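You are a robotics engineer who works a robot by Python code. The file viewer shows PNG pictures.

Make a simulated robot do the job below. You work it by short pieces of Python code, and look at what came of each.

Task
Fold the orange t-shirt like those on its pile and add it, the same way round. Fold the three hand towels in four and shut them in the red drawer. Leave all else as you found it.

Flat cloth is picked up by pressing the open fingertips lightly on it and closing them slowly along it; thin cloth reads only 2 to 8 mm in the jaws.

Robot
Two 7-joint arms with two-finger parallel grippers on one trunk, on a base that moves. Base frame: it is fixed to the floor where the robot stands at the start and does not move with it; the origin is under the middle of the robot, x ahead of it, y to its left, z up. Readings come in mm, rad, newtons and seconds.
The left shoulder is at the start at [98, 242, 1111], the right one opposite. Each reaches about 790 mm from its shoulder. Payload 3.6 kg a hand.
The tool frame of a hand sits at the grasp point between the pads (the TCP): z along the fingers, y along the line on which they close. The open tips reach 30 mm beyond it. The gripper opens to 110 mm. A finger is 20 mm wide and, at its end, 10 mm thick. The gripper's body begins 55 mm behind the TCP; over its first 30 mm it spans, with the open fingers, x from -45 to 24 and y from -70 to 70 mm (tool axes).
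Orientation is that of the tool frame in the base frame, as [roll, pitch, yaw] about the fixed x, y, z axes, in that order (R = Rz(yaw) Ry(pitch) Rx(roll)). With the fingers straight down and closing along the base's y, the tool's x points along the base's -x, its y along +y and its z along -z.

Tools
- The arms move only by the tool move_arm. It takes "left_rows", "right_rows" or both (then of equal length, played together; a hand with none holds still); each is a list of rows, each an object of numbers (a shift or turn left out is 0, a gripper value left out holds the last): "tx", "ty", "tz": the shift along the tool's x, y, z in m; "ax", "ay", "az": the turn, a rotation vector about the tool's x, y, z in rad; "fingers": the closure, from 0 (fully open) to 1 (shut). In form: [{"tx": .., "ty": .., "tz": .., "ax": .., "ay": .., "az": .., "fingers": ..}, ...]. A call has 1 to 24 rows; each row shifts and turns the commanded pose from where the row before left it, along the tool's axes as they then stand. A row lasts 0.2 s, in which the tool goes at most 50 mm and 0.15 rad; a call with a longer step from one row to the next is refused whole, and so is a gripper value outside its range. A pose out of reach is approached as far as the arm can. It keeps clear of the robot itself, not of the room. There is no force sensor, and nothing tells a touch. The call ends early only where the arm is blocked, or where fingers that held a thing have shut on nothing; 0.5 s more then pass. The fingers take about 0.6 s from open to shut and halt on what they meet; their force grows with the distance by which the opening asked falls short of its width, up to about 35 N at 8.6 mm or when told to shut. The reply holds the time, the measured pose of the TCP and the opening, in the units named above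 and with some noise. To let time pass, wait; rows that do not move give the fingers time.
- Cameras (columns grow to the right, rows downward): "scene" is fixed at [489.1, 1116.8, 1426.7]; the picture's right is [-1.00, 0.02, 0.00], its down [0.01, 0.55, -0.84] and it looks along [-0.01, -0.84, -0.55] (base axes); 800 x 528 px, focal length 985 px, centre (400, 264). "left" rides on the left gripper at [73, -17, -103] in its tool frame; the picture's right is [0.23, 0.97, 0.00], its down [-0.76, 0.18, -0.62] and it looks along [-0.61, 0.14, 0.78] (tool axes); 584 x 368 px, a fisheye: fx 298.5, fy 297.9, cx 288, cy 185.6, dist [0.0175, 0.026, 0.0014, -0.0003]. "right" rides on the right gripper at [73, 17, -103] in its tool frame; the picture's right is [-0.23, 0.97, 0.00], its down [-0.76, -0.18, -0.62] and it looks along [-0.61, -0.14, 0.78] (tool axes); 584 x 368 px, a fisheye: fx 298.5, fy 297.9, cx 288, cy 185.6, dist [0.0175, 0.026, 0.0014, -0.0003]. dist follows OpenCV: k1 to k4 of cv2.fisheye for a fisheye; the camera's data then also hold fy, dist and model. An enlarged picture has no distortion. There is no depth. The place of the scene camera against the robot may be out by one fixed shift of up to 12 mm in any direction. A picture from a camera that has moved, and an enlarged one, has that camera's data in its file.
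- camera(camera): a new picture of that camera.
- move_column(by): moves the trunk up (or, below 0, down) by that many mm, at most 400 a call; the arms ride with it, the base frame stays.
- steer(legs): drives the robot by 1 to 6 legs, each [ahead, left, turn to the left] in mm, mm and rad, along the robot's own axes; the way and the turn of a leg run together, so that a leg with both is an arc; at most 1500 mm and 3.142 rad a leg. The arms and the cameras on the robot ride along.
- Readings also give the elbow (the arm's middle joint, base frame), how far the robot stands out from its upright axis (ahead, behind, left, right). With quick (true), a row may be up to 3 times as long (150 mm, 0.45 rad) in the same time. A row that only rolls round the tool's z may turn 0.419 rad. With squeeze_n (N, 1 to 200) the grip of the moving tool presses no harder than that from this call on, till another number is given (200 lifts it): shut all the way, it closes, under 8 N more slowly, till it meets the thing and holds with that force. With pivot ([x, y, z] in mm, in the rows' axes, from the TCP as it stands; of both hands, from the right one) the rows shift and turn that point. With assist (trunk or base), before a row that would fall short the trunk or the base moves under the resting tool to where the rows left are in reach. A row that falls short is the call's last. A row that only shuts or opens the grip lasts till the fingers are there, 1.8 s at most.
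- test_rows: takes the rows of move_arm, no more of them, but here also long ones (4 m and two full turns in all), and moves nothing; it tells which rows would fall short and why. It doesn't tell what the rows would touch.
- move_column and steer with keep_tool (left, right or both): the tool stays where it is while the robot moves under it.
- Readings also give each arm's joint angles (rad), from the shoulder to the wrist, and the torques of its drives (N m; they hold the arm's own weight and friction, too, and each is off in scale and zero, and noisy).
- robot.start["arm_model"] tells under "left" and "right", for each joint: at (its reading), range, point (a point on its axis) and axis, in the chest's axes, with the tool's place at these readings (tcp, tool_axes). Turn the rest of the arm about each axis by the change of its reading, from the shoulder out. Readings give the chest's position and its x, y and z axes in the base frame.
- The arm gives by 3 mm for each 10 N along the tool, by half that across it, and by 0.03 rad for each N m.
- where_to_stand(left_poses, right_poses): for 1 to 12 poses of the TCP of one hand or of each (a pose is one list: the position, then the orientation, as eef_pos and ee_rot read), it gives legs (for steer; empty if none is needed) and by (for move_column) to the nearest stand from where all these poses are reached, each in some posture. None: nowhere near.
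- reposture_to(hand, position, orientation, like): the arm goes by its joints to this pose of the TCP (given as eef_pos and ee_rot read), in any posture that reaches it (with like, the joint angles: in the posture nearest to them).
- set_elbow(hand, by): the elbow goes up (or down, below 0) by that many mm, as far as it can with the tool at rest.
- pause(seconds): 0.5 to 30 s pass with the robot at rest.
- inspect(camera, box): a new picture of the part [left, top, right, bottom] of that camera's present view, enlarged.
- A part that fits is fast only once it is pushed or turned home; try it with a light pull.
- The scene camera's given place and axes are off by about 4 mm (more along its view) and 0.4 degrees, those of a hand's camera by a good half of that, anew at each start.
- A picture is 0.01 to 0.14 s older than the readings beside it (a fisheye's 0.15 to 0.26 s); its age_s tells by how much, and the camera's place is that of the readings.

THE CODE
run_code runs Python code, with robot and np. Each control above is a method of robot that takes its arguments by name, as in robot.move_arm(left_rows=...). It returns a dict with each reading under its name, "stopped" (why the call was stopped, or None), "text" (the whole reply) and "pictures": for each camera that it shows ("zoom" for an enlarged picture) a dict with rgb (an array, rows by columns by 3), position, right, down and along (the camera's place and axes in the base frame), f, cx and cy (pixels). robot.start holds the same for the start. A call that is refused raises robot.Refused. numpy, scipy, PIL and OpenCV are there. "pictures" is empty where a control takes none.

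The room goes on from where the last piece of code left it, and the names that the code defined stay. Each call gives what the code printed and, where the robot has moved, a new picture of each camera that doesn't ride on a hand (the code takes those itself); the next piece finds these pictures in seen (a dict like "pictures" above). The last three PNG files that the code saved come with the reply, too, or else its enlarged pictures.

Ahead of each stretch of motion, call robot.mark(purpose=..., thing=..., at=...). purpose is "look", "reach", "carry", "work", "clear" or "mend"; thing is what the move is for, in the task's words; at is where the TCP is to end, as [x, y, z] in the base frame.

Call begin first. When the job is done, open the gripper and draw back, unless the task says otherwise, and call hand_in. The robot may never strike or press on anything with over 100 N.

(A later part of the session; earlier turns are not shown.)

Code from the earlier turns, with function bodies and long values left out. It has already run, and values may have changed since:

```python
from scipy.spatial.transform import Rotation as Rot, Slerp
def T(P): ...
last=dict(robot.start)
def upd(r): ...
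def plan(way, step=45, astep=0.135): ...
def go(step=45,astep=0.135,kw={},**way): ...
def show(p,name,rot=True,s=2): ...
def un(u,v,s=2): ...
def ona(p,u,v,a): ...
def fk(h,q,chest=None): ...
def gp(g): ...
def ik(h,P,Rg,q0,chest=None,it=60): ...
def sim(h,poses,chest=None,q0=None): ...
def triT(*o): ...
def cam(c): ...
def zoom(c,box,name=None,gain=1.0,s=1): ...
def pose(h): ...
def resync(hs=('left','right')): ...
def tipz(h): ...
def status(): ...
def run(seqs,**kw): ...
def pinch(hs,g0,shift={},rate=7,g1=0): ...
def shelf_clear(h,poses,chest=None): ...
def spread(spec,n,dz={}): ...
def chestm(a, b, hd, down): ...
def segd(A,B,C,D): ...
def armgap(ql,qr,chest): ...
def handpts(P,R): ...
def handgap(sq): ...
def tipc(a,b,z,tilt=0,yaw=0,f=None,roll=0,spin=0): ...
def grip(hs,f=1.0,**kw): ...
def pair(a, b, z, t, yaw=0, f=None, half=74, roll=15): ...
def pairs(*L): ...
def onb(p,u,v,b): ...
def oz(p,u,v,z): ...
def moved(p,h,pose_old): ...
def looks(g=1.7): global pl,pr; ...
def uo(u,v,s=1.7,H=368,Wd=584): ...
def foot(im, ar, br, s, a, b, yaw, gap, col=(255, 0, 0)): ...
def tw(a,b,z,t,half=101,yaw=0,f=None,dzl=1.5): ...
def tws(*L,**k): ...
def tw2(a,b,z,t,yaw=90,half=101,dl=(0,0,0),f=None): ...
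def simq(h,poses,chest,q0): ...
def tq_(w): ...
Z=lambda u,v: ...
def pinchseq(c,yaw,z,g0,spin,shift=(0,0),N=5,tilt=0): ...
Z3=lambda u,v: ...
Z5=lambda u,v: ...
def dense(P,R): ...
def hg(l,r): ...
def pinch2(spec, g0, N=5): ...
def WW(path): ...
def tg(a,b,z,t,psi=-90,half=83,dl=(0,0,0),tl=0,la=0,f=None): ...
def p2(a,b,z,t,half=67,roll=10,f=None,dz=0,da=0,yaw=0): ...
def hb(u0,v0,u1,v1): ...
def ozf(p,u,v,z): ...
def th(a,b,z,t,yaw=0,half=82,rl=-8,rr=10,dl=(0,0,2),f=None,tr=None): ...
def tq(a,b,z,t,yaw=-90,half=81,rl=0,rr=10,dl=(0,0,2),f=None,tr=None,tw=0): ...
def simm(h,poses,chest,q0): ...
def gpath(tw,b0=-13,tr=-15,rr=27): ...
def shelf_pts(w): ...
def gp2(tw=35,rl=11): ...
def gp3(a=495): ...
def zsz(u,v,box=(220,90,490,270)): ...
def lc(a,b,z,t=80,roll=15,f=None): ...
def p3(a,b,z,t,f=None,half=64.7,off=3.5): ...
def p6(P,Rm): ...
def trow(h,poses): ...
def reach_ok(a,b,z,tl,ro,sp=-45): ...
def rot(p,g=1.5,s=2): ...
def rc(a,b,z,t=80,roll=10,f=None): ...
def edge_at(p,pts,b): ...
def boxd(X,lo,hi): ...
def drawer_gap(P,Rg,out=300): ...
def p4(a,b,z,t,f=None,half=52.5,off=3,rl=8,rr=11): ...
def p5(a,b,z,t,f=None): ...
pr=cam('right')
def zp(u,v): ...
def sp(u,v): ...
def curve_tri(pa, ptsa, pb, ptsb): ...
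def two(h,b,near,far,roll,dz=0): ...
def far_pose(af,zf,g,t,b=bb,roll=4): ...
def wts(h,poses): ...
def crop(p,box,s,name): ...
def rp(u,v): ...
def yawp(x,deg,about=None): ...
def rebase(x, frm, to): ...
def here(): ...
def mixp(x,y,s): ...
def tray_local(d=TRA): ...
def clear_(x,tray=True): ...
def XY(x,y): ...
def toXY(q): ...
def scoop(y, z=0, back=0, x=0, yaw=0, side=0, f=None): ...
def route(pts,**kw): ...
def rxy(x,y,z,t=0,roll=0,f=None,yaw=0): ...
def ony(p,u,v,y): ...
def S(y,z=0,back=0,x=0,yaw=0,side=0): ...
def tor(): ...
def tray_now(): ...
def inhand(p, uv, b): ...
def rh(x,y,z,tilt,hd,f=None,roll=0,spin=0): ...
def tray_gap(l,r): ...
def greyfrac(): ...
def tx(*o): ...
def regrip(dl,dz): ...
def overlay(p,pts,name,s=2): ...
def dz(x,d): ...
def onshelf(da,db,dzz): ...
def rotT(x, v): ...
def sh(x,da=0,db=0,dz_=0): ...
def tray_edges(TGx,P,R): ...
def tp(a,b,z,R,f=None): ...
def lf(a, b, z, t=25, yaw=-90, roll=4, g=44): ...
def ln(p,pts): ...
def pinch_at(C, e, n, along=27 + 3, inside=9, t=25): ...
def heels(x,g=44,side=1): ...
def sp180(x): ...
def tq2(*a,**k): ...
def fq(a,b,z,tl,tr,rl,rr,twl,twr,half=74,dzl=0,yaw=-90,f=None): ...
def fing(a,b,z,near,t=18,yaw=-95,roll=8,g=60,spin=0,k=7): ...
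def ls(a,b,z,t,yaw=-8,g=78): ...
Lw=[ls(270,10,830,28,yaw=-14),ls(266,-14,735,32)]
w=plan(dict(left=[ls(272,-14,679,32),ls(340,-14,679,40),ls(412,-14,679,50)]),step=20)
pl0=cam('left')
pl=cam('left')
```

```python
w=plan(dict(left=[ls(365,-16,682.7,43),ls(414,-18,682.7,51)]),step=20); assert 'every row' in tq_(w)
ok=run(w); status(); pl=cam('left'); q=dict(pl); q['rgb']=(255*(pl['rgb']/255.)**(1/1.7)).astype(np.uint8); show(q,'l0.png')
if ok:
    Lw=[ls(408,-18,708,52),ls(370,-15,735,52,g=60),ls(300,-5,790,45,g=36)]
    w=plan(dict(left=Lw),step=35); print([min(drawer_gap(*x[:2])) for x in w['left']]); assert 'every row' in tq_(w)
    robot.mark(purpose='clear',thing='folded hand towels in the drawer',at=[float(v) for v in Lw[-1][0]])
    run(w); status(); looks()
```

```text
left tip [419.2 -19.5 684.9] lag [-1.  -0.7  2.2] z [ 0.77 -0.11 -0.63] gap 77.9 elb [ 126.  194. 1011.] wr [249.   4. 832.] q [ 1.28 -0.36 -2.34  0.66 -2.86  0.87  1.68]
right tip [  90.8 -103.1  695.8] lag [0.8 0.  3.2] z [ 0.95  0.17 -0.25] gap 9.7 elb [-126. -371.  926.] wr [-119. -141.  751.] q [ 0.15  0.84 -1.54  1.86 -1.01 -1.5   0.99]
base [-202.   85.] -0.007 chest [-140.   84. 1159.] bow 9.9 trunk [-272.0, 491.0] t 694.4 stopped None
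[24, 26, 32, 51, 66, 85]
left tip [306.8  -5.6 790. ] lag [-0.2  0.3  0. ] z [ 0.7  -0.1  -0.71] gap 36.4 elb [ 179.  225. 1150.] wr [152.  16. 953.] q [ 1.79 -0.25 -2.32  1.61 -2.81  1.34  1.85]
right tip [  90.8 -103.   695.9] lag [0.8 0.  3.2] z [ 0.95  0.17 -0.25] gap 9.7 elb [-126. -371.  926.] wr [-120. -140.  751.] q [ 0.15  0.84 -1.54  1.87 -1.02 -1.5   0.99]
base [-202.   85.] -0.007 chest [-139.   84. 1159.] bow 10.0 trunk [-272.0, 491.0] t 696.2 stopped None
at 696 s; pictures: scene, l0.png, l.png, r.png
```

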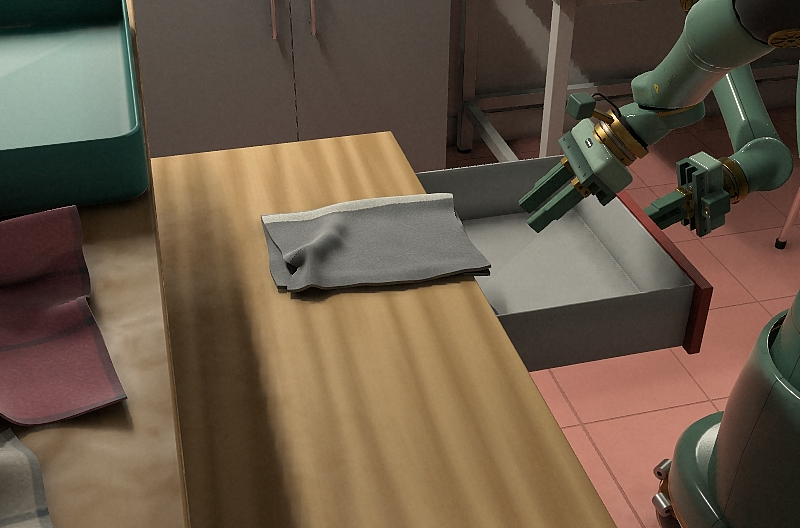

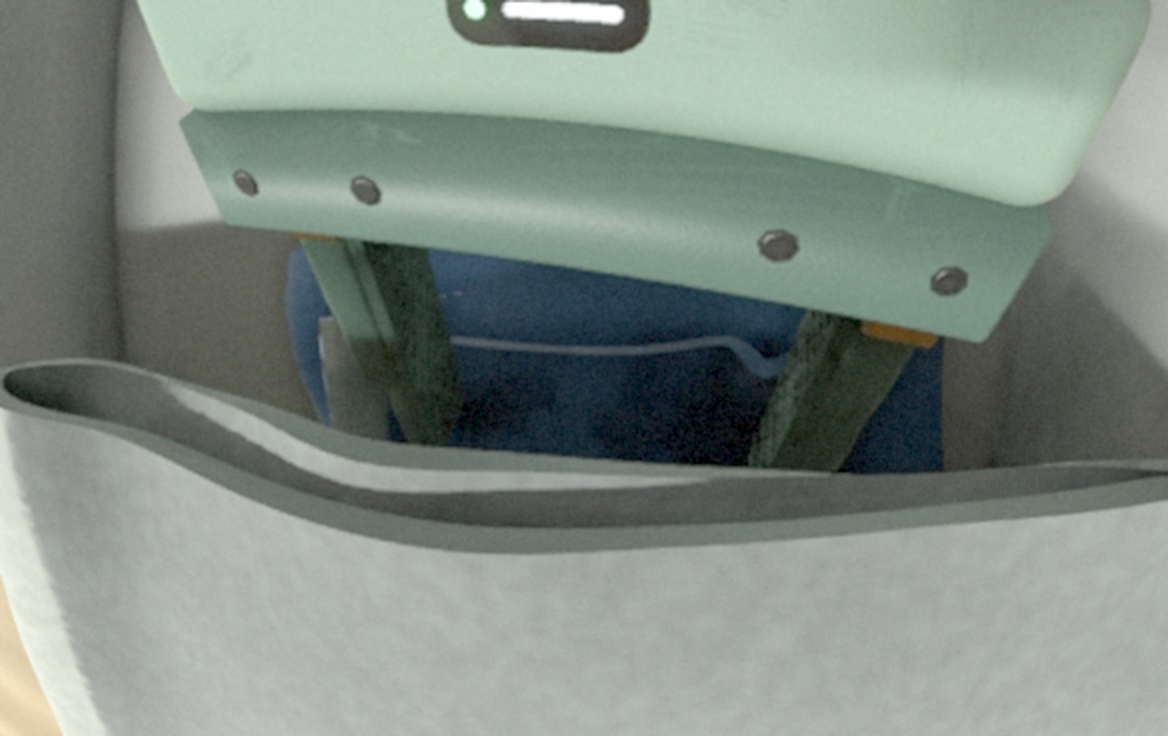

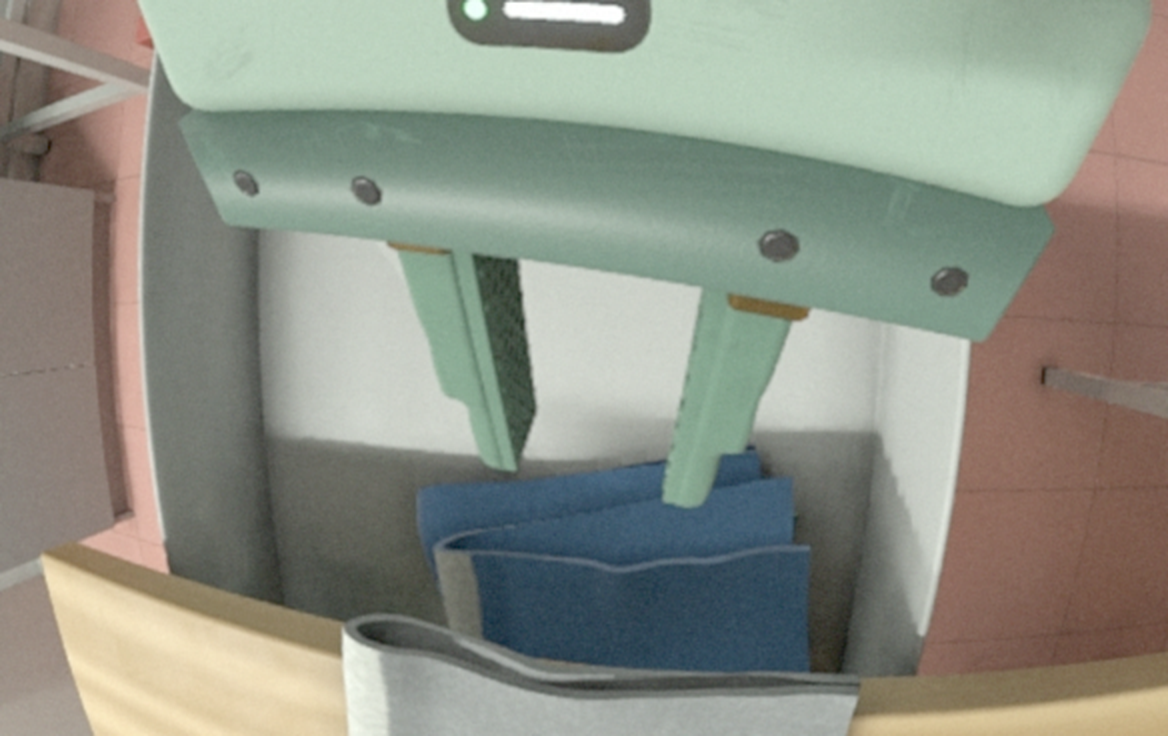

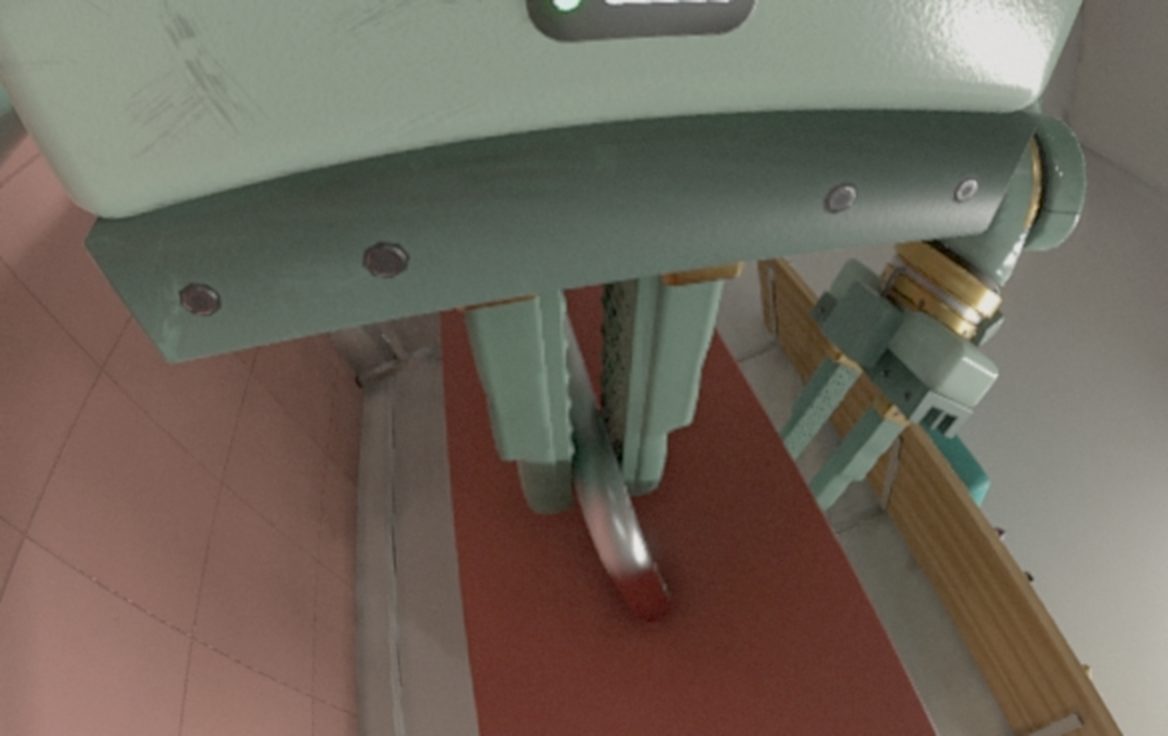

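```python
zl=zoom('left',hb(400,320,830,736),'zl.png',gain=2.0)
for n,uv,z in [('L1',(755,450),668),('L3',(790,480),685),('L4',(809,547),700),('R low',(420,492),675),('R top',(438,545),700)]: print(n,oz(pl,*un(*uv),z))
print('grey',[oz(pl,*un(*uv),z) for uv,z in [((858,680),784),((700,674),781),((520,662),781),((420,618),781),((345,628),790),((560,694),792)]],'table edge',[oz(pl,*un(*uv),777) for uv in [(900,698),(1150,675),(200,622)]])
```

```text
L1 [337.  48. 668.]
L3 [347.  63. 685.]
L4 [373.  73. 700.]
R low [ 369. -120.  675.]
R top [387. -99. 700.]
grey [array([385.,  76., 784.]), array([386.,  25., 781.]), array([389., -35., 781.]), array([377., -70., 781.]), array([382., -96., 790.]), array([391., -18., 792.])] table edge [array([398.,  96., 777.]), array([399., 205., 777.]), array([ 410., -188.,  777.])]
at 696 s; pictures: zl.png
```

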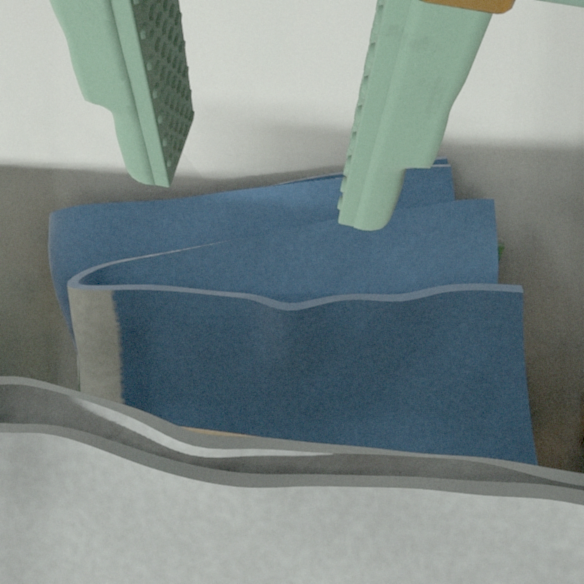

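```python
for t,ro in ((78,15),(72,12),(68,10)):
    print(t,ro,drawer_gap(*lc(396,55,783,t,ro)[:2]),drawer_gap(*rc(397,-72,781,t,10)[:2]),hg(lc(396,55,783,t,ro),rc(397,-72,781,t,10)))
Lp=lc(300,70,850,66,12,gp(36))
q0=np.array(last['left_joint angles'])
for seed in ([1.0,0.1,-1.3,1.7,-0.2,-1.3,0.9],[1.3,0.1,-1.7,1.7,0,-1.3,0.9],[1.6,0.0,-2.0,1.7,0,-1.3,0.9]):
    q1,e,pts=ik('left',*Lp[:2],seed); print('target',q1.round(2),round(e,1),T(pts[3]).round())
    for s in np.linspace(0,1,9):
        P,R,pts,_=fk('left',q0+(q1-q0)*s); print('   ',T(P+30*R[:,2]).round(),min(drawer_gap(P,R)),hg((P,R),pose('right')),end=';')
    print()
```

```text
78 15 [0, 278, 101, 12] [146, 69, 103, 10] 76
72 12 [6, 273, 100, 12] [146, 75, 101, 10] 71
68 10 [11, 270, 101, 12] [147, 80, 102, 10] 68
target [ 0.9   0.35 -1.5   2.    0.13 -1.69  0.42] 0.0 [ 85. 405. 930.]
    [306.  -5. 797.] 85 171;    [192. -41. 744.] 46 97;    [ 87. -94. 763.] 34 65;    [  36. -146.  838.] 72 59;    [  59. -173.  923.] 114 90;    [ 137. -162.  975.] 135 132;    [ 227. -109.  971.] 133 153;    [288. -26. 920.] 115 168;    [300.  70. 850.] 74 187;
target [ 1.15  0.34 -1.76  2.    0.3  -1.8   0.72] 0.0 [131. 400. 982.]
    [306.  -5. 797.] 85 171;    [202. -30. 744.] 49 107;    [104. -74. 755.] 14 70;    [  55. -124.  818.] 58 48;    [  73. -156.  893.] 93 83;    [ 144. -151.  942.] 118 121;    [ 228. -104.  942.] 119 147;    [286. -24. 903.] 106 164;    [300.  70. 850.] 74 187;
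target [ 1.32  0.29 -1.93  2.    0.41 -1.85  0.91] 0.0 [ 157.  388. 1020.]
    [306.  -5. 797.] 85 171;    [208. -23. 744.] 51 112;    [114. -62. 750.] 4 74;    [  64. -110.  806.] 51 46;    [  80. -144.  875.] 82 82;    [ 147. -144.  920.] 105 113;    [ 227. -101.  924.] 111 144;    [284. -23. 892.] 102 163;    [300.  70. 850.] 74 187;
at 696 s; pictures: none, as the robot has not moved
```

```python
for t,ro in ((68,6),(65,6)):
    print(t,ro,drawer_gap(*lc(396,53,783,t,ro)[:2]),hg(lc(396,53,783,t,ro),rc(397,-72,781,72,10)))
Lp=lc(325,70,835,62,8,gp(36))
for Lh in (ls(360,70,930,32,yaw=-25,g=36),ls(380,110,960,25,yaw=-35,g=36)):
  q0=sim('left',[Lh])
  for seed in ([1.15,0.34,-1.76,2.0,0.3,-1.8,0.72],):
    q1,e,pts=ik('left',*Lp[:2],seed); print('target',q1.round(2),round(e,1),T(pts[3]).round())
    for s in np.linspace(0,1,9):
        P,R,pts,_=fk('left',q0+(q1-q0)*s); print('   ',T(P+30*R[:,2]).round(),min(drawer_gap(P,R)),hg((P,R),pose('right')),end=';')
    print()
```

```text
68 6 [19, 261, 103, 12] 60
65 6 [21, 261, 105, 12] 60
left [353.  73. 961.] err 0 worst 0 q [ 2.15  0.17 -2.18  1.72 -2.07  0.88  1.08] elb [ 175.  353. 1263.] wr [ 262.  116. 1122.] d 435.0
target [ 1.17  0.29 -1.72  1.88  0.4  -1.77  0.69] 0.0 [137. 386. 984.]
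    [368.  66. 935.] 163 336;    [295.  -6. 909.] 173 286;    [243. -67. 925.] 177 265;    [ 229. -105.  963.] 178 235;    [ 252. -114.  992.] 187 230;    [294. -93. 993.] 183 230;    [332. -49. 959.] 157 224;    [344.   9. 900.] 115 212;    [325.  70. 835.] 67 197;
left [377. 112. 991.] err 0 worst 0 q [ 2.2   0.27 -2.17  1.6  -1.62  0.89  0.42] elb [ 166.  383. 1274.] wr [ 311.  158. 1164.] d 461.0
target [ 1.17  0.29 -1.72  1.88  0.4  -1.77  0.69] 0.0 [137. 386. 984.]
    [387. 105. 964.] 188 395;    [342.  23. 944.] 179 346;    [311. -39. 953.] 193 327;    [304. -75. 973.] 191 304;    [318. -82. 985.] 182 283;    [341. -63. 974.] 168 262;    [357. -26. 939.] 145 241;    [352.  21. 888.] 104 219;    [325.  70. 835.] 67 197;
at 696 s; pictures: none, as the robot has not moved
```

```python
Lh=ls(360,70,930,32,yaw=-25,g=36)
robot.mark(purpose='clear',thing='red drawer',at=[float(v) for v in rc(50,-112,790,80,10)[0]])
grip(['right'],gp(40))
Rw=[rc(48,-110,704,75,10,gp(40)),rc(48,-112,790,80,10,gp(40))]
Lw=[mixp(pose('left')+(None,),Lh,0.33),Lh]
w=plan(dict(left=Lw,right=Rw),step=35); print(len(w['left']),tq_(w),[min(drawer_gap(*x[:2])) for x in w['right']]); assert 'every row' in tq_(w)
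ok=run(w); status()
if ok:
    q0=np.array(last['left_joint angles']); q1,e,pts=ik('left',*Lp[:2],[1.15,0.34,-1.76,2.0,0.3,-1.8,0.72])
    cl=[]
    for s in np.linspace(0,1,11):
        P,R,pts,_=fk('left',q0+(q1-q0)*s); cl.append((min(drawer_gap(P,R)),hg((P,R),pose('right'))))
    print(cl)
    if min(min(c) for c in cl)>55:
        robot.mark(purpose='reach',thing='grey hand towel',at=[float(v) for v in lc(396,53,783,68,6)[0]])
        r=upd(robot.reposture_to(hand='left',position=[float(v) for v in Lp[0]],orientation=[float(v) for v in Rot.from_matrix(Lp[1]).as_euler('xyz')],like=[float(v) for v in q1])); resync(); status()
looks()
```

```text
6 every row is in reach [49, 70, 70, 70, 72, 80]
left tip [367.8  66.5 930. ] lag [ 0.   0.2 -0. ] z [ 0.48 -0.23 -0.85] gap 36.4 elb [ 176.  356. 1260.] wr [ 261.  116. 1122.] q [ 2.14  0.18 -2.16  1.73 -2.09  0.9   1.08]
right tip [  47.7 -111.9  790.2] lag [-0.3  0.2  0.5] z [ 0.97  0.17 -0.17] gap 39.8 elb [-149. -405.  964.] wr [-166. -149.  829.] q [ 0.04  1.   -1.57  2.18 -1.1  -1.67  0.9 ]
base [-202.   85.] -0.007 chest [-139.   84. 1158.] bow 10.0 trunk [-272.0, 491.0] t 698.6 stopped None
[(164, 327), (167, 283), (177, 254), (180, 239), (180, 221), (188, 215), (186, 221), (172, 220), (143, 214), (104, 207), (67, 203)]
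left tip [325.2  69.6 834.7] lag [0. 0. 0.] z [ 0.88 -0.14 -0.46] gap 36.4 elb [126. 388. 971.] wr [132. 100. 937.] q [ 1.1   0.3  -1.65  1.88  0.35 -1.76  0.62]
right tip [  47.7 -111.9  789.9] lag [0. 0. 0.] z [ 0.97  0.17 -0.17] gap 39.8 elb [-149. -405.  964.] wr [-166. -149.  828.] q [ 0.04  1.   -1.57  2.17 -1.1  -1.67  0.9 ]
base [-202.   85.] -0.007 chest [-139.   84. 1159.] bow 10.0 trunk [-272.0, 491.0] t 702.0 stopped None
at 702 s; pictures: scene, l.png, r.png
```

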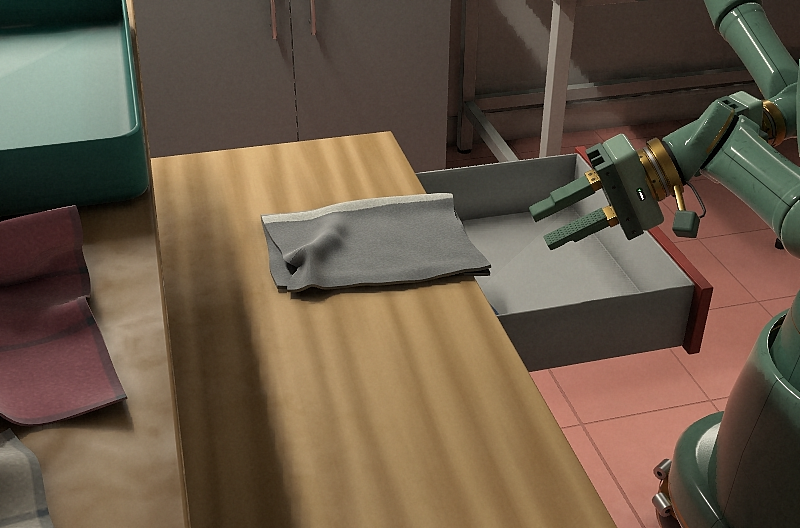

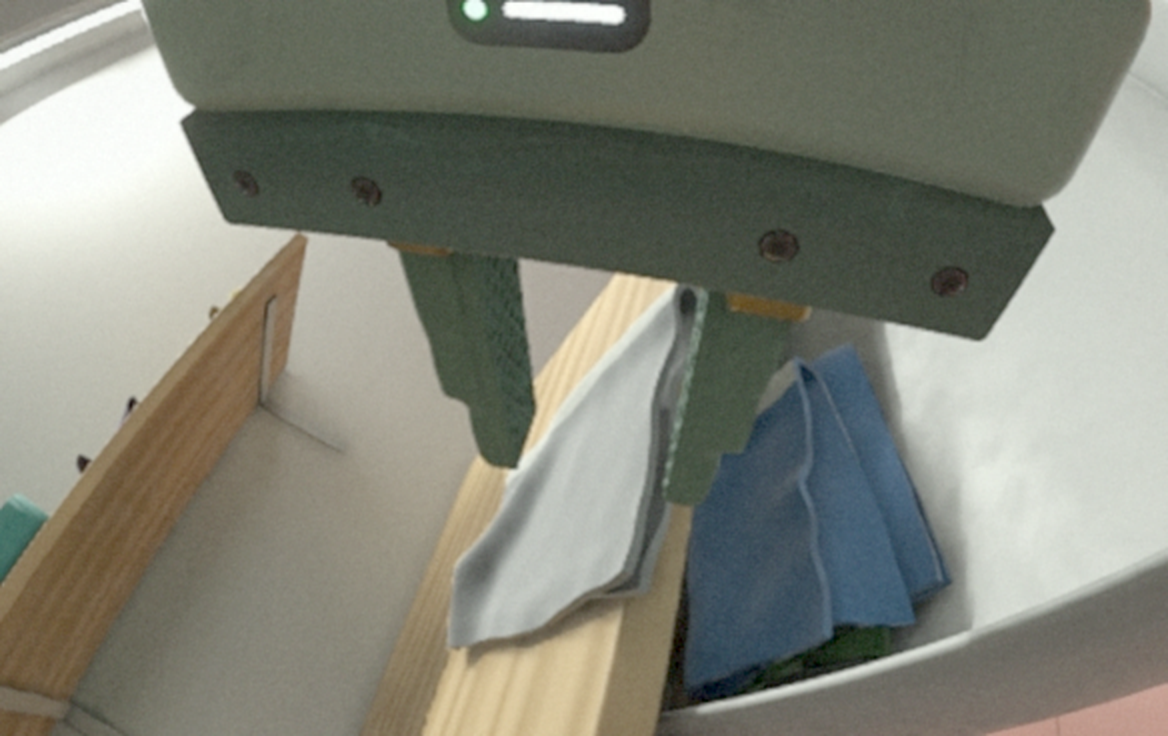

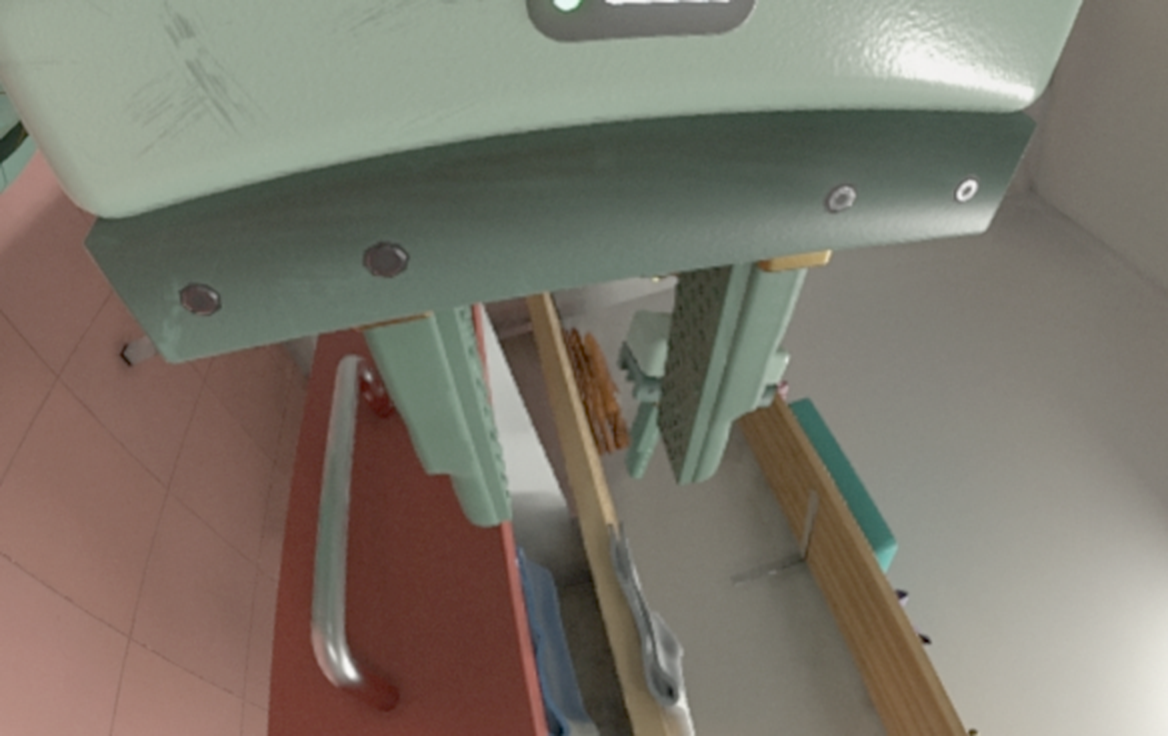

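```python
Rw=[rc(90,-108,838,82,10,gp(42)),rc(235,-88,838,76,10,gp(42)),rc(358,-74,790,72,10,gp(42))]
L0_=pose('left')+(gp(36),); Le=lc(360,55,788,68,6,gp(36))
Lw=[mixp(L0_,Le,0.2),mixp(L0_,Le,0.6),Le]
w=plan(dict(left=Lw,right=Rw)); print(len(w['left']),tq_(w),[min(drawer_gap(*x[:2])) for x in w['right']],[min(drawer_gap(*x[:2])) for x in w['left']],min(hg(l,r) for l,r in zip(w['left'],w['right']))); assert 'every row' in tq_(w)
run(w); status(); looks(); ps=cam('scene')
```

```text
9 every row is in reach [80, 91, 87, 58, 40, 40, 37, 38, 50] [61, 55, 50, 44, 39, 34, 27, 22, 19] 64
left tip [359.6  54.8 787.7] lag [-0.3 -0.2  0.3] z [ 0.92 -0.1  -0.38] gap 36.4 elb [125. 353. 959.] wr [157.  78. 872.] q [ 1.08  0.18 -1.74  1.57  0.15 -1.61  0.69]
right tip [357.7 -72.4 790.5] lag [-0.3  1.5  0.9] z [ 0.94  0.18 -0.3 ] gap 42.7 elb [  13. -350.  947.] wr [ 151. -111.  857.] q [ 0.72  0.74 -1.32  1.86 -0.36 -1.05  0.41]
base [-202.   85.] -0.007 chest [-139.   84. 1159.] bow 10.0 trunk [-272.0, 491.0] t 704.5 stopped None
at 704 s; pictures: scene, l.png, r.png
```

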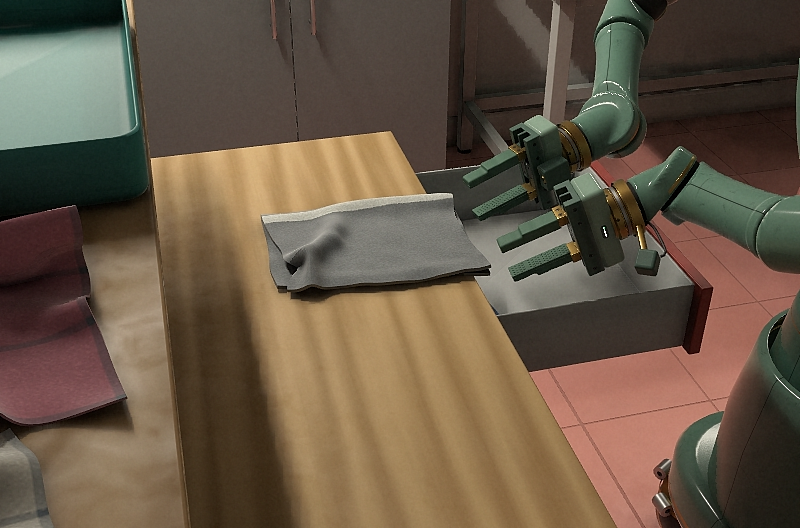

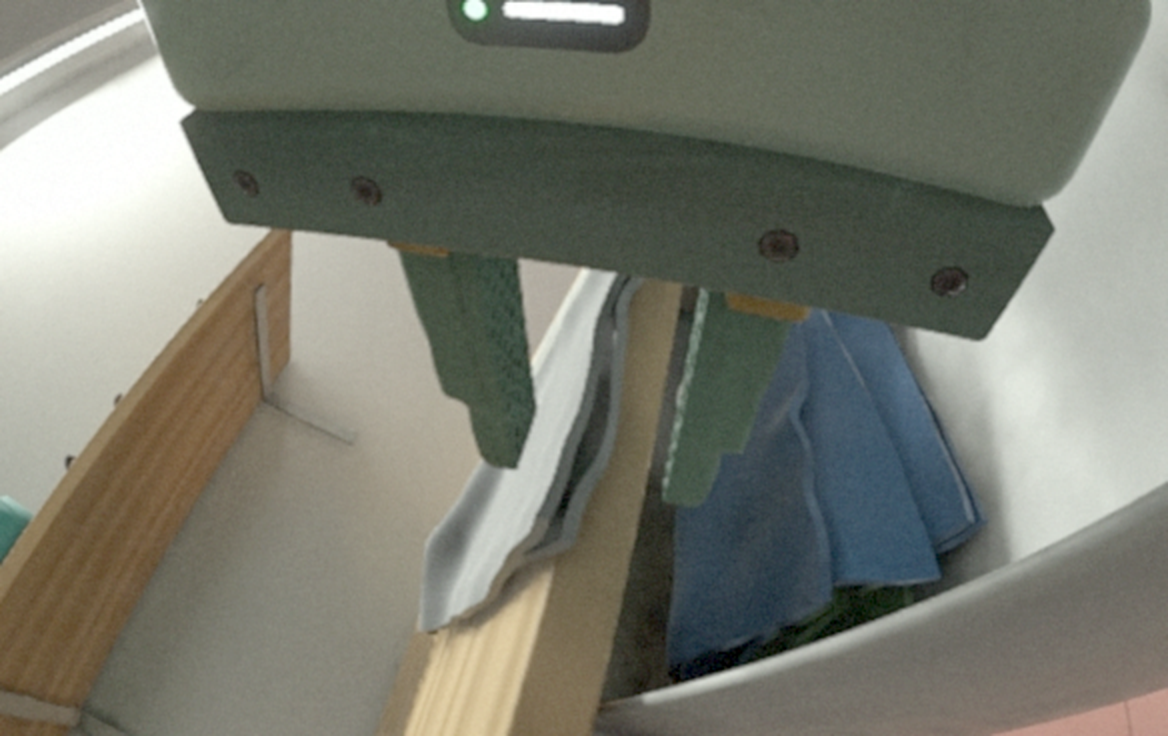

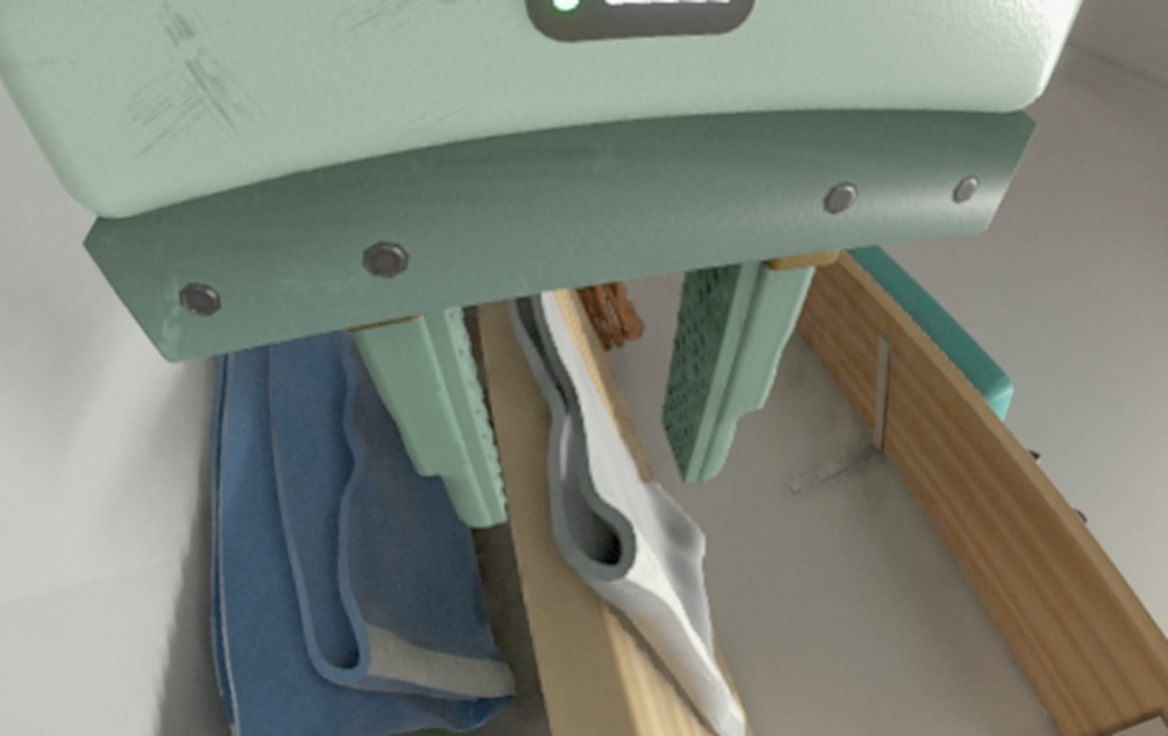

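```python
print('L bottom edge',[oz(pl,*un(*uv),753) for uv in [(598,720),(630,570),(655,450)]],'top',[oz(pl,*un(*uv),777) for uv in [(513,733),(550,580)]])
print('R bottom edge',[oz(pr,*un(*uv),753) for uv in [(548,730),(520,590),(490,400)]],'top',[oz(pr,*un(*uv),777) for uv in [(632,733),(605,615)]])
print('L lower corner',triT((pl,*un(572,540)),(ps,490,274)),'L upper',triT((pl,*un(543,525)),(ps,490,268)))
print('R fold',triT((pr,*un(612,575)),(ps,453,197)), [ona(pr,*un(*uv),383) for uv in [(555,500),(612,575),(630,540),(598,490)]])
```

```text
L bottom edge [array([412., 110., 753.]), array([414.,  57., 753.]), array([414.,   4., 753.])] top [array([412., 121., 777.]), array([422.,  67., 777.])]
R bottom edge [array([ 398., -121.,  753.]), array([397., -76., 753.]), array([398.,  12., 753.])] top [array([ 390., -130.,  777.]), array([397., -93., 777.])]
L lower corner (array([385.8,  70.4, 780.3]), [3.3, 3.3]) L upper (array([385.9,  69.8, 789.1]), [3.9, 3.9])
R fold (array([379.4, -92.8, 787.3]), [2.2, 2.2]) [array([383., -58., 774.]), array([383., -89., 785.]), array([383., -81., 792.]), array([383., -61., 788.])]
at 704 s; pictures: none, as the robot has not moved
```

```python
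Lw=[lc(382,54,784,68,6,gp(34)),lc(398,53,783,68,6,gp(30))]
Rw=[rc(380,-71,784,72,10,gp(38)),rc(395,-70,782.5,72,10,gp(32))]
w=plan(dict(left=Lw,right=Rw),step=24); assert 'every row' in tq_(w)
run(w); status()
robot.mark(purpose='work',thing='grey hand towel (second fold)',at=[float(v) for v in Rw[-1][0]])
grip(['left','right']); status(); looks()
```

```text
left tip [397.2  53.2 781.7] lag [-0.7  0.2 -0.7] z [ 0.92 -0.11 -0.38] gap 30.4 elb [136. 339. 973.] wr [195.  76. 867.] q [ 1.14  0.14 -1.76  1.42  0.15 -1.46  0.68]
right tip [394.8 -68.1 782.2] lag [-0.2  1.8  0.1] z [ 0.94  0.18 -0.3 ] gap 31.7 elb [  33. -332.  945.] wr [ 188. -107.  849.] q [ 0.78  0.68 -1.32  1.71 -0.37 -0.96  0.4 ]
base [-202.   85.] -0.007 chest [-139.   84. 1159.] bow 10.0 trunk [-272.0, 491.0] t 705.4 stopped None
left tip [399.1  53.1 785.2] lag [1.1 0.1 2.6] z [ 0.92 -0.11 -0.37] gap 5.0 elb [136. 339. 974.] wr [195.  76. 868.] q [ 1.14  0.14 -1.76  1.42  0.15 -1.46  0.68]
right tip [395.  -68.4 783.2] lag [-0.   1.5  1.1] z [ 0.94  0.18 -0.3 ] gap 4.9 elb [  33. -332.  946.] wr [ 189. -107.  850.] q [ 0.78  0.68 -1.32  1.71 -0.36 -0.96  0.39]
base [-202.   85.] -0.007 chest [-139.   84. 1159.] bow 10.0 trunk [-272.0, 491.0] t 705.9 stopped None
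at 706 s; pictures: scene, l.png, r.png
```

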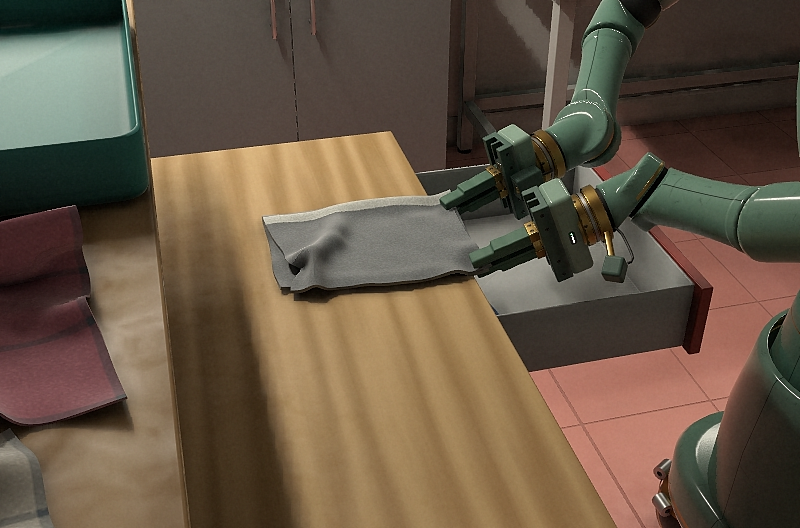

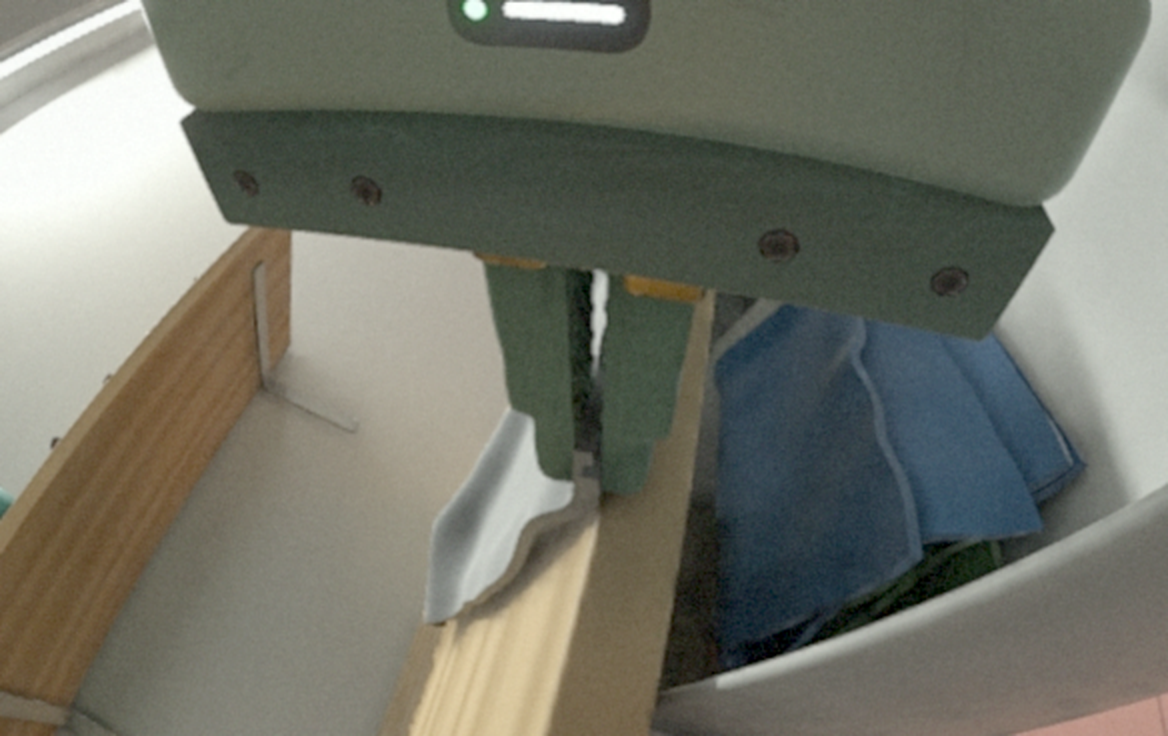

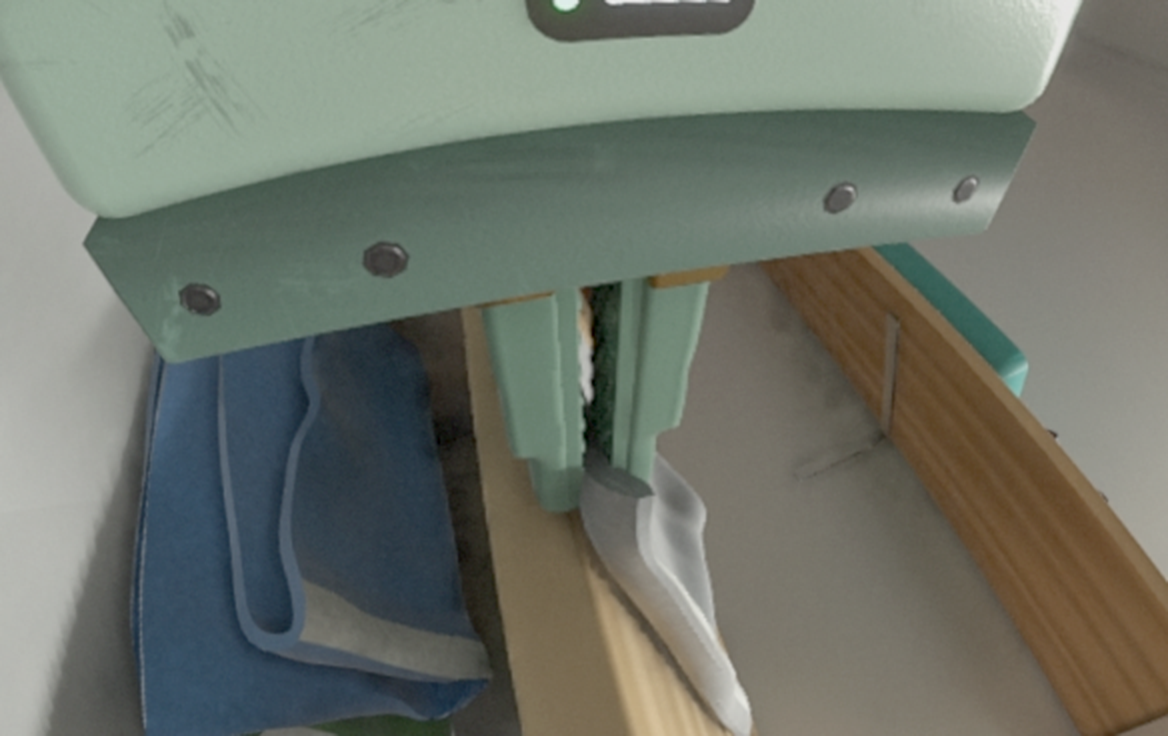

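```python
def cq(a,b,z,t,half=61,da=2,dzl=1.5,rl=8,rr=10,f=None,tl=None):
    return lc(a+da,b+half,z+dzl,t if tl is None else tl,rl,f),rc(a-da,b-half,z,t,rr,f)
C=[cq(395,-8,805,69,rl=6),cq(400,-10,900,48),cq(400,-20,985,25),cq(385,-35,1035,10),cq(300,-75,1020,3),cq(225,-100,935,0)]
w=plan(dict(left=[c[0] for c in C],right=[c[1] for c in C]),step=40); print(len(w['left']),tq_(w),min(hg(l,r) for l,r in zip(w['left'],w['right'])))
sim('left',[c[0] for c in C]); sim('right',[c[1] for c in C])
D=[cq(232,-100,880,0),cq(300,-100,820,5),cq(335,-100,785,8),cq(290,-100,740,18),cq(248,-100,702,25)]
print([(min(drawer_gap(*l[:2])),min(drawer_gap(*r[:2]))) for l,r in D])
w2=plan(dict(left=[c[0] for c in C+D],right=[c[1] for c in C+D]),step=110,astep=0.4); print(len(w2['left']),tq_(w2))
```

```text
15 every row is in reach 57
left [369.  56. 817.] err 0 worst 0 q [ 1.16  0.16 -1.74  1.48  0.17 -1.51  0.67] elb [139. 345. 978.] wr [193.  76. 885.] d 482.0
left [380.  55. 921.] err 0 worst 0 q [ 1.37  0.22 -1.47  1.67  0.88 -1.62  0.35] elb [ 172.  363. 1044.] wr [ 240.   82. 1047.] d 447.0
left [ 389.   45. 1013.] err 0 worst 0 q [ 1.59  0.1  -1.27  1.39  1.6  -1.86  0.19] elb [ 193.  328. 1118.] wr [ 310.   72. 1184.] d 498.0
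left [ 382.   30. 1066.] err 0 worst 0 q [ 1.75 -0.04 -1.21  1.06  2.   -2.07  0.17] elb [ 192.  285. 1167.] wr [ 349.   57. 1251.] d 547.0
left [ 300.  -10. 1051.] err 0 worst 0 q [ 1.74 -0.06 -1.28  1.26  2.18 -2.1   0.45] elb [ 191.  278. 1163.] wr [ 291.   17. 1239.] d 519.0
left [227. -35. 966.] err 0 worst 0 q [ 1.57 -0.07 -1.38  1.49  2.03 -1.97  0.61] elb [ 187.  275. 1108.] wr [ 227.   -8. 1154.] d 480.0
right [365. -74. 816.] err 0 worst 0 q [ 0.83  0.71 -1.31  1.81 -0.17 -1.01  0.29] elb [  39. -342.  958.] wr [ 191. -107.  883.] d 418.0
right [376. -76. 920.] err 0 worst 0 q [ 1.19  0.77 -1.26  1.98  0.85 -1.34 -0.01] elb [  89. -358. 1037.] wr [ 237. -109. 1045.] d 378.0
right [ 386.  -86. 1012.] err 0 worst 0 q [ 1.55  0.7  -1.23  1.75  1.72 -1.71 -0.1 ] elb [ 131. -340. 1116.] wr [ 306. -119. 1181.] d 430.0
right [ 378. -101. 1064.] err 0 worst 0 q [ 1.75  0.64 -1.28  1.52  2.19 -1.98 -0.07] elb [ 144. -325. 1165.] wr [ 345. -134. 1248.] d 476.0
right [ 296. -141. 1050.] err 0 worst 0 q [ 1.75  0.88 -1.32  1.81  2.37 -2.02  0.05] elb [  98. -382. 1164.] wr [ 287. -174. 1236.] d 416.0
right [ 223. -166.  965.] err 0 worst 0 q [ 1.52  1.1  -1.32  2.11  2.19 -1.84  0.01] elb [  42. -424. 1125.] wr [ 223. -199. 1152.] d 347.0
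[(163, 158), (113, 111), (70, 73), (80, 66), (14, 10)]
13 every row is in reach
at 706 s; pictures: scene
```

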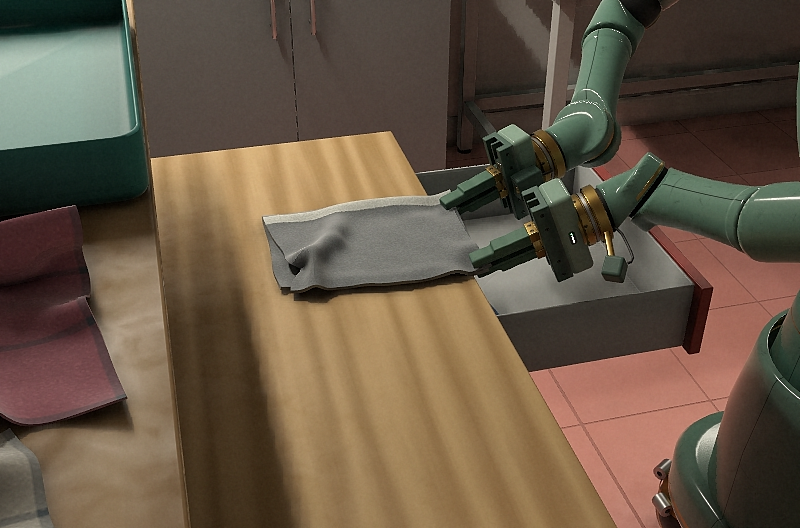

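```python
C[-1]=cq(228,-100,950,0)
w=plan(dict(left=[c[0] for c in C],right=[c[1] for c in C]),step=38); assert 'every row' in tq_(w)
robot.mark(purpose='carry',thing='grey hand towel (into the red drawer)',at=[float(v) for v in C[-1][1][0]])
run(w); status(); looks(); ps=cam('scene')
zs=zoom('scene',[470,40,720,300],'z.png',gain=1.7)
```

```text
left tip [230.1 -39.  950.5] lag [0.2 0.1 0.4] z [-0.   -0.14 -0.99] gap 4.7 elb [ 190.  275. 1123.] wr [ 230.   -8. 1170.] q [ 1.63 -0.06 -1.39  1.48  2.08 -1.96  0.6 ]
right tip [ 226.5 -160.6  947.8] lag [ 0.3  0.3 -0.4] z [ 0.    0.18 -0.98] gap 4.7 elb [  44. -424. 1134.] wr [ 225. -200. 1166.] q [ 1.58  1.1  -1.33  2.11  2.23 -1.86  0.01]
base [-202.   85.] -0.007 chest [-138.   84. 1158.] bow 10.1 trunk [-272.0, 491.0] t 709.4 stopped None
at 711 s; pictures: scene, l.png, r.png, z.png
```

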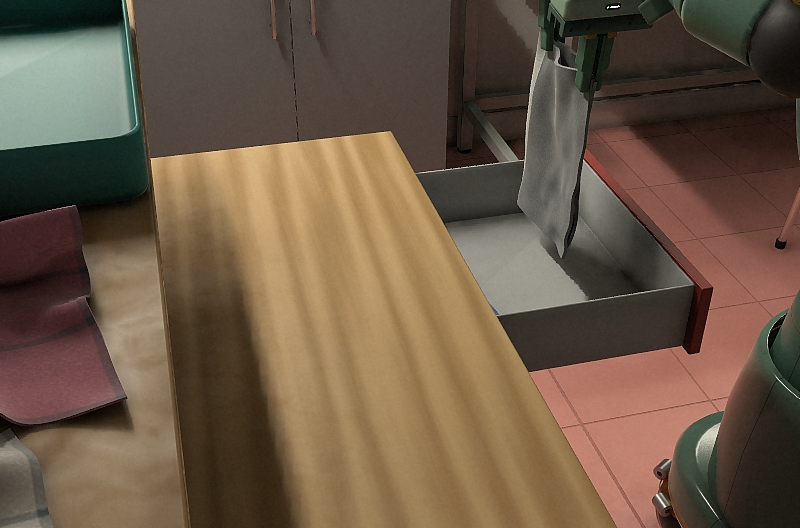

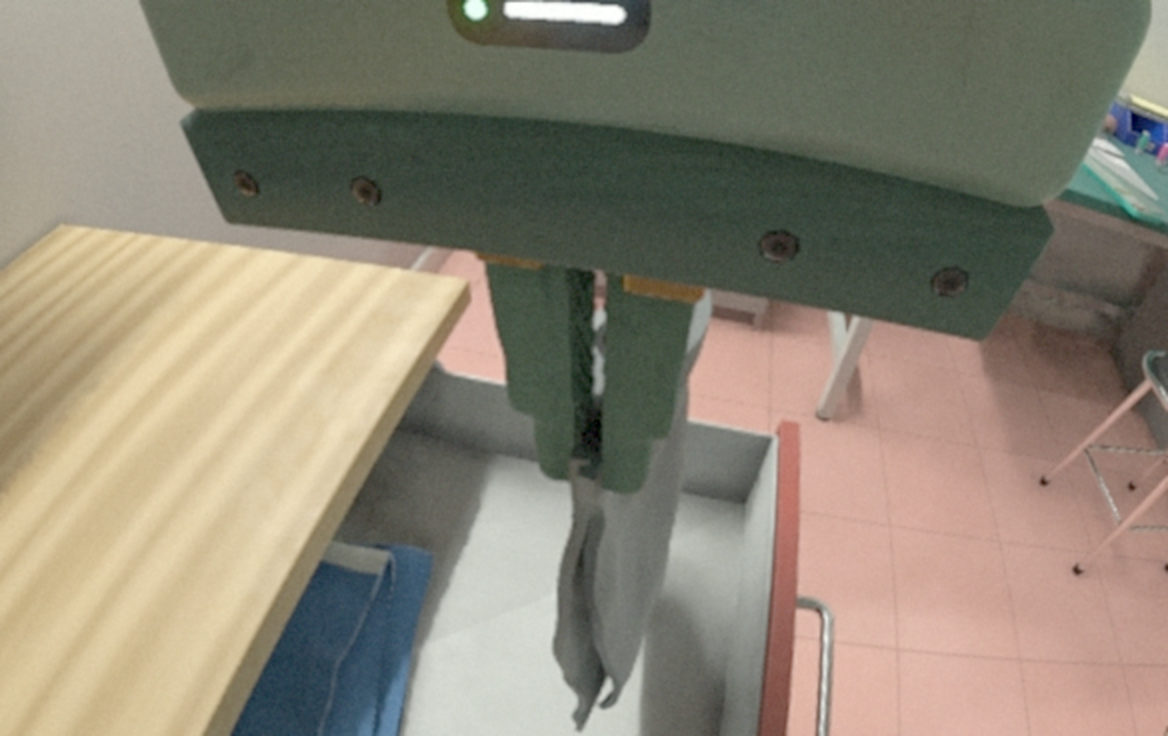

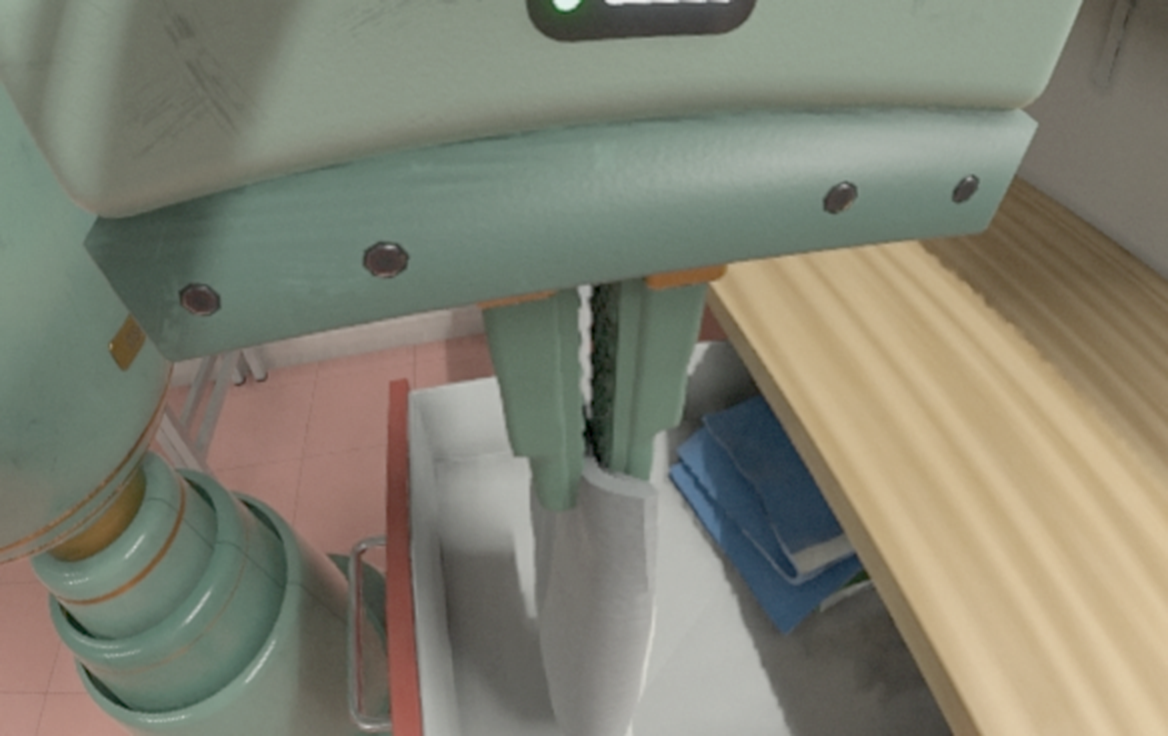

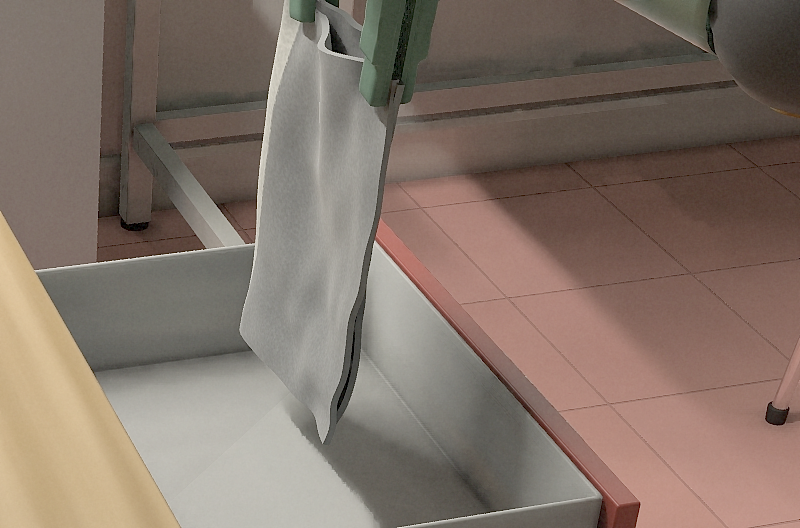

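```python
print('outer',triT((pl,*un(580,728)),(ps,561,258)),'inner',triT((pl,*un(603,707)),(ps,564,252)))
print('fold end',[onb(ps,518,203,b) for b in (-170,-185,-200)], [oz(ps,518,203,z) for z in (705,715,725)])
```

```text
outer (array([238.5, -24.2, 711.4]), [11.5, 11.5]) inner (array([227.9, -40.3, 709.3]), [11.0, 11.0])
fold end [array([ 257., -170.,  720.]), array([ 251., -185.,  711.]), array([ 245., -200.,  701.])] [array([ 247., -194.,  705.]), array([ 254., -178.,  715.]), array([ 261., -162.,  725.])]
at 711 s; pictures: none, as the robot has not moved
```

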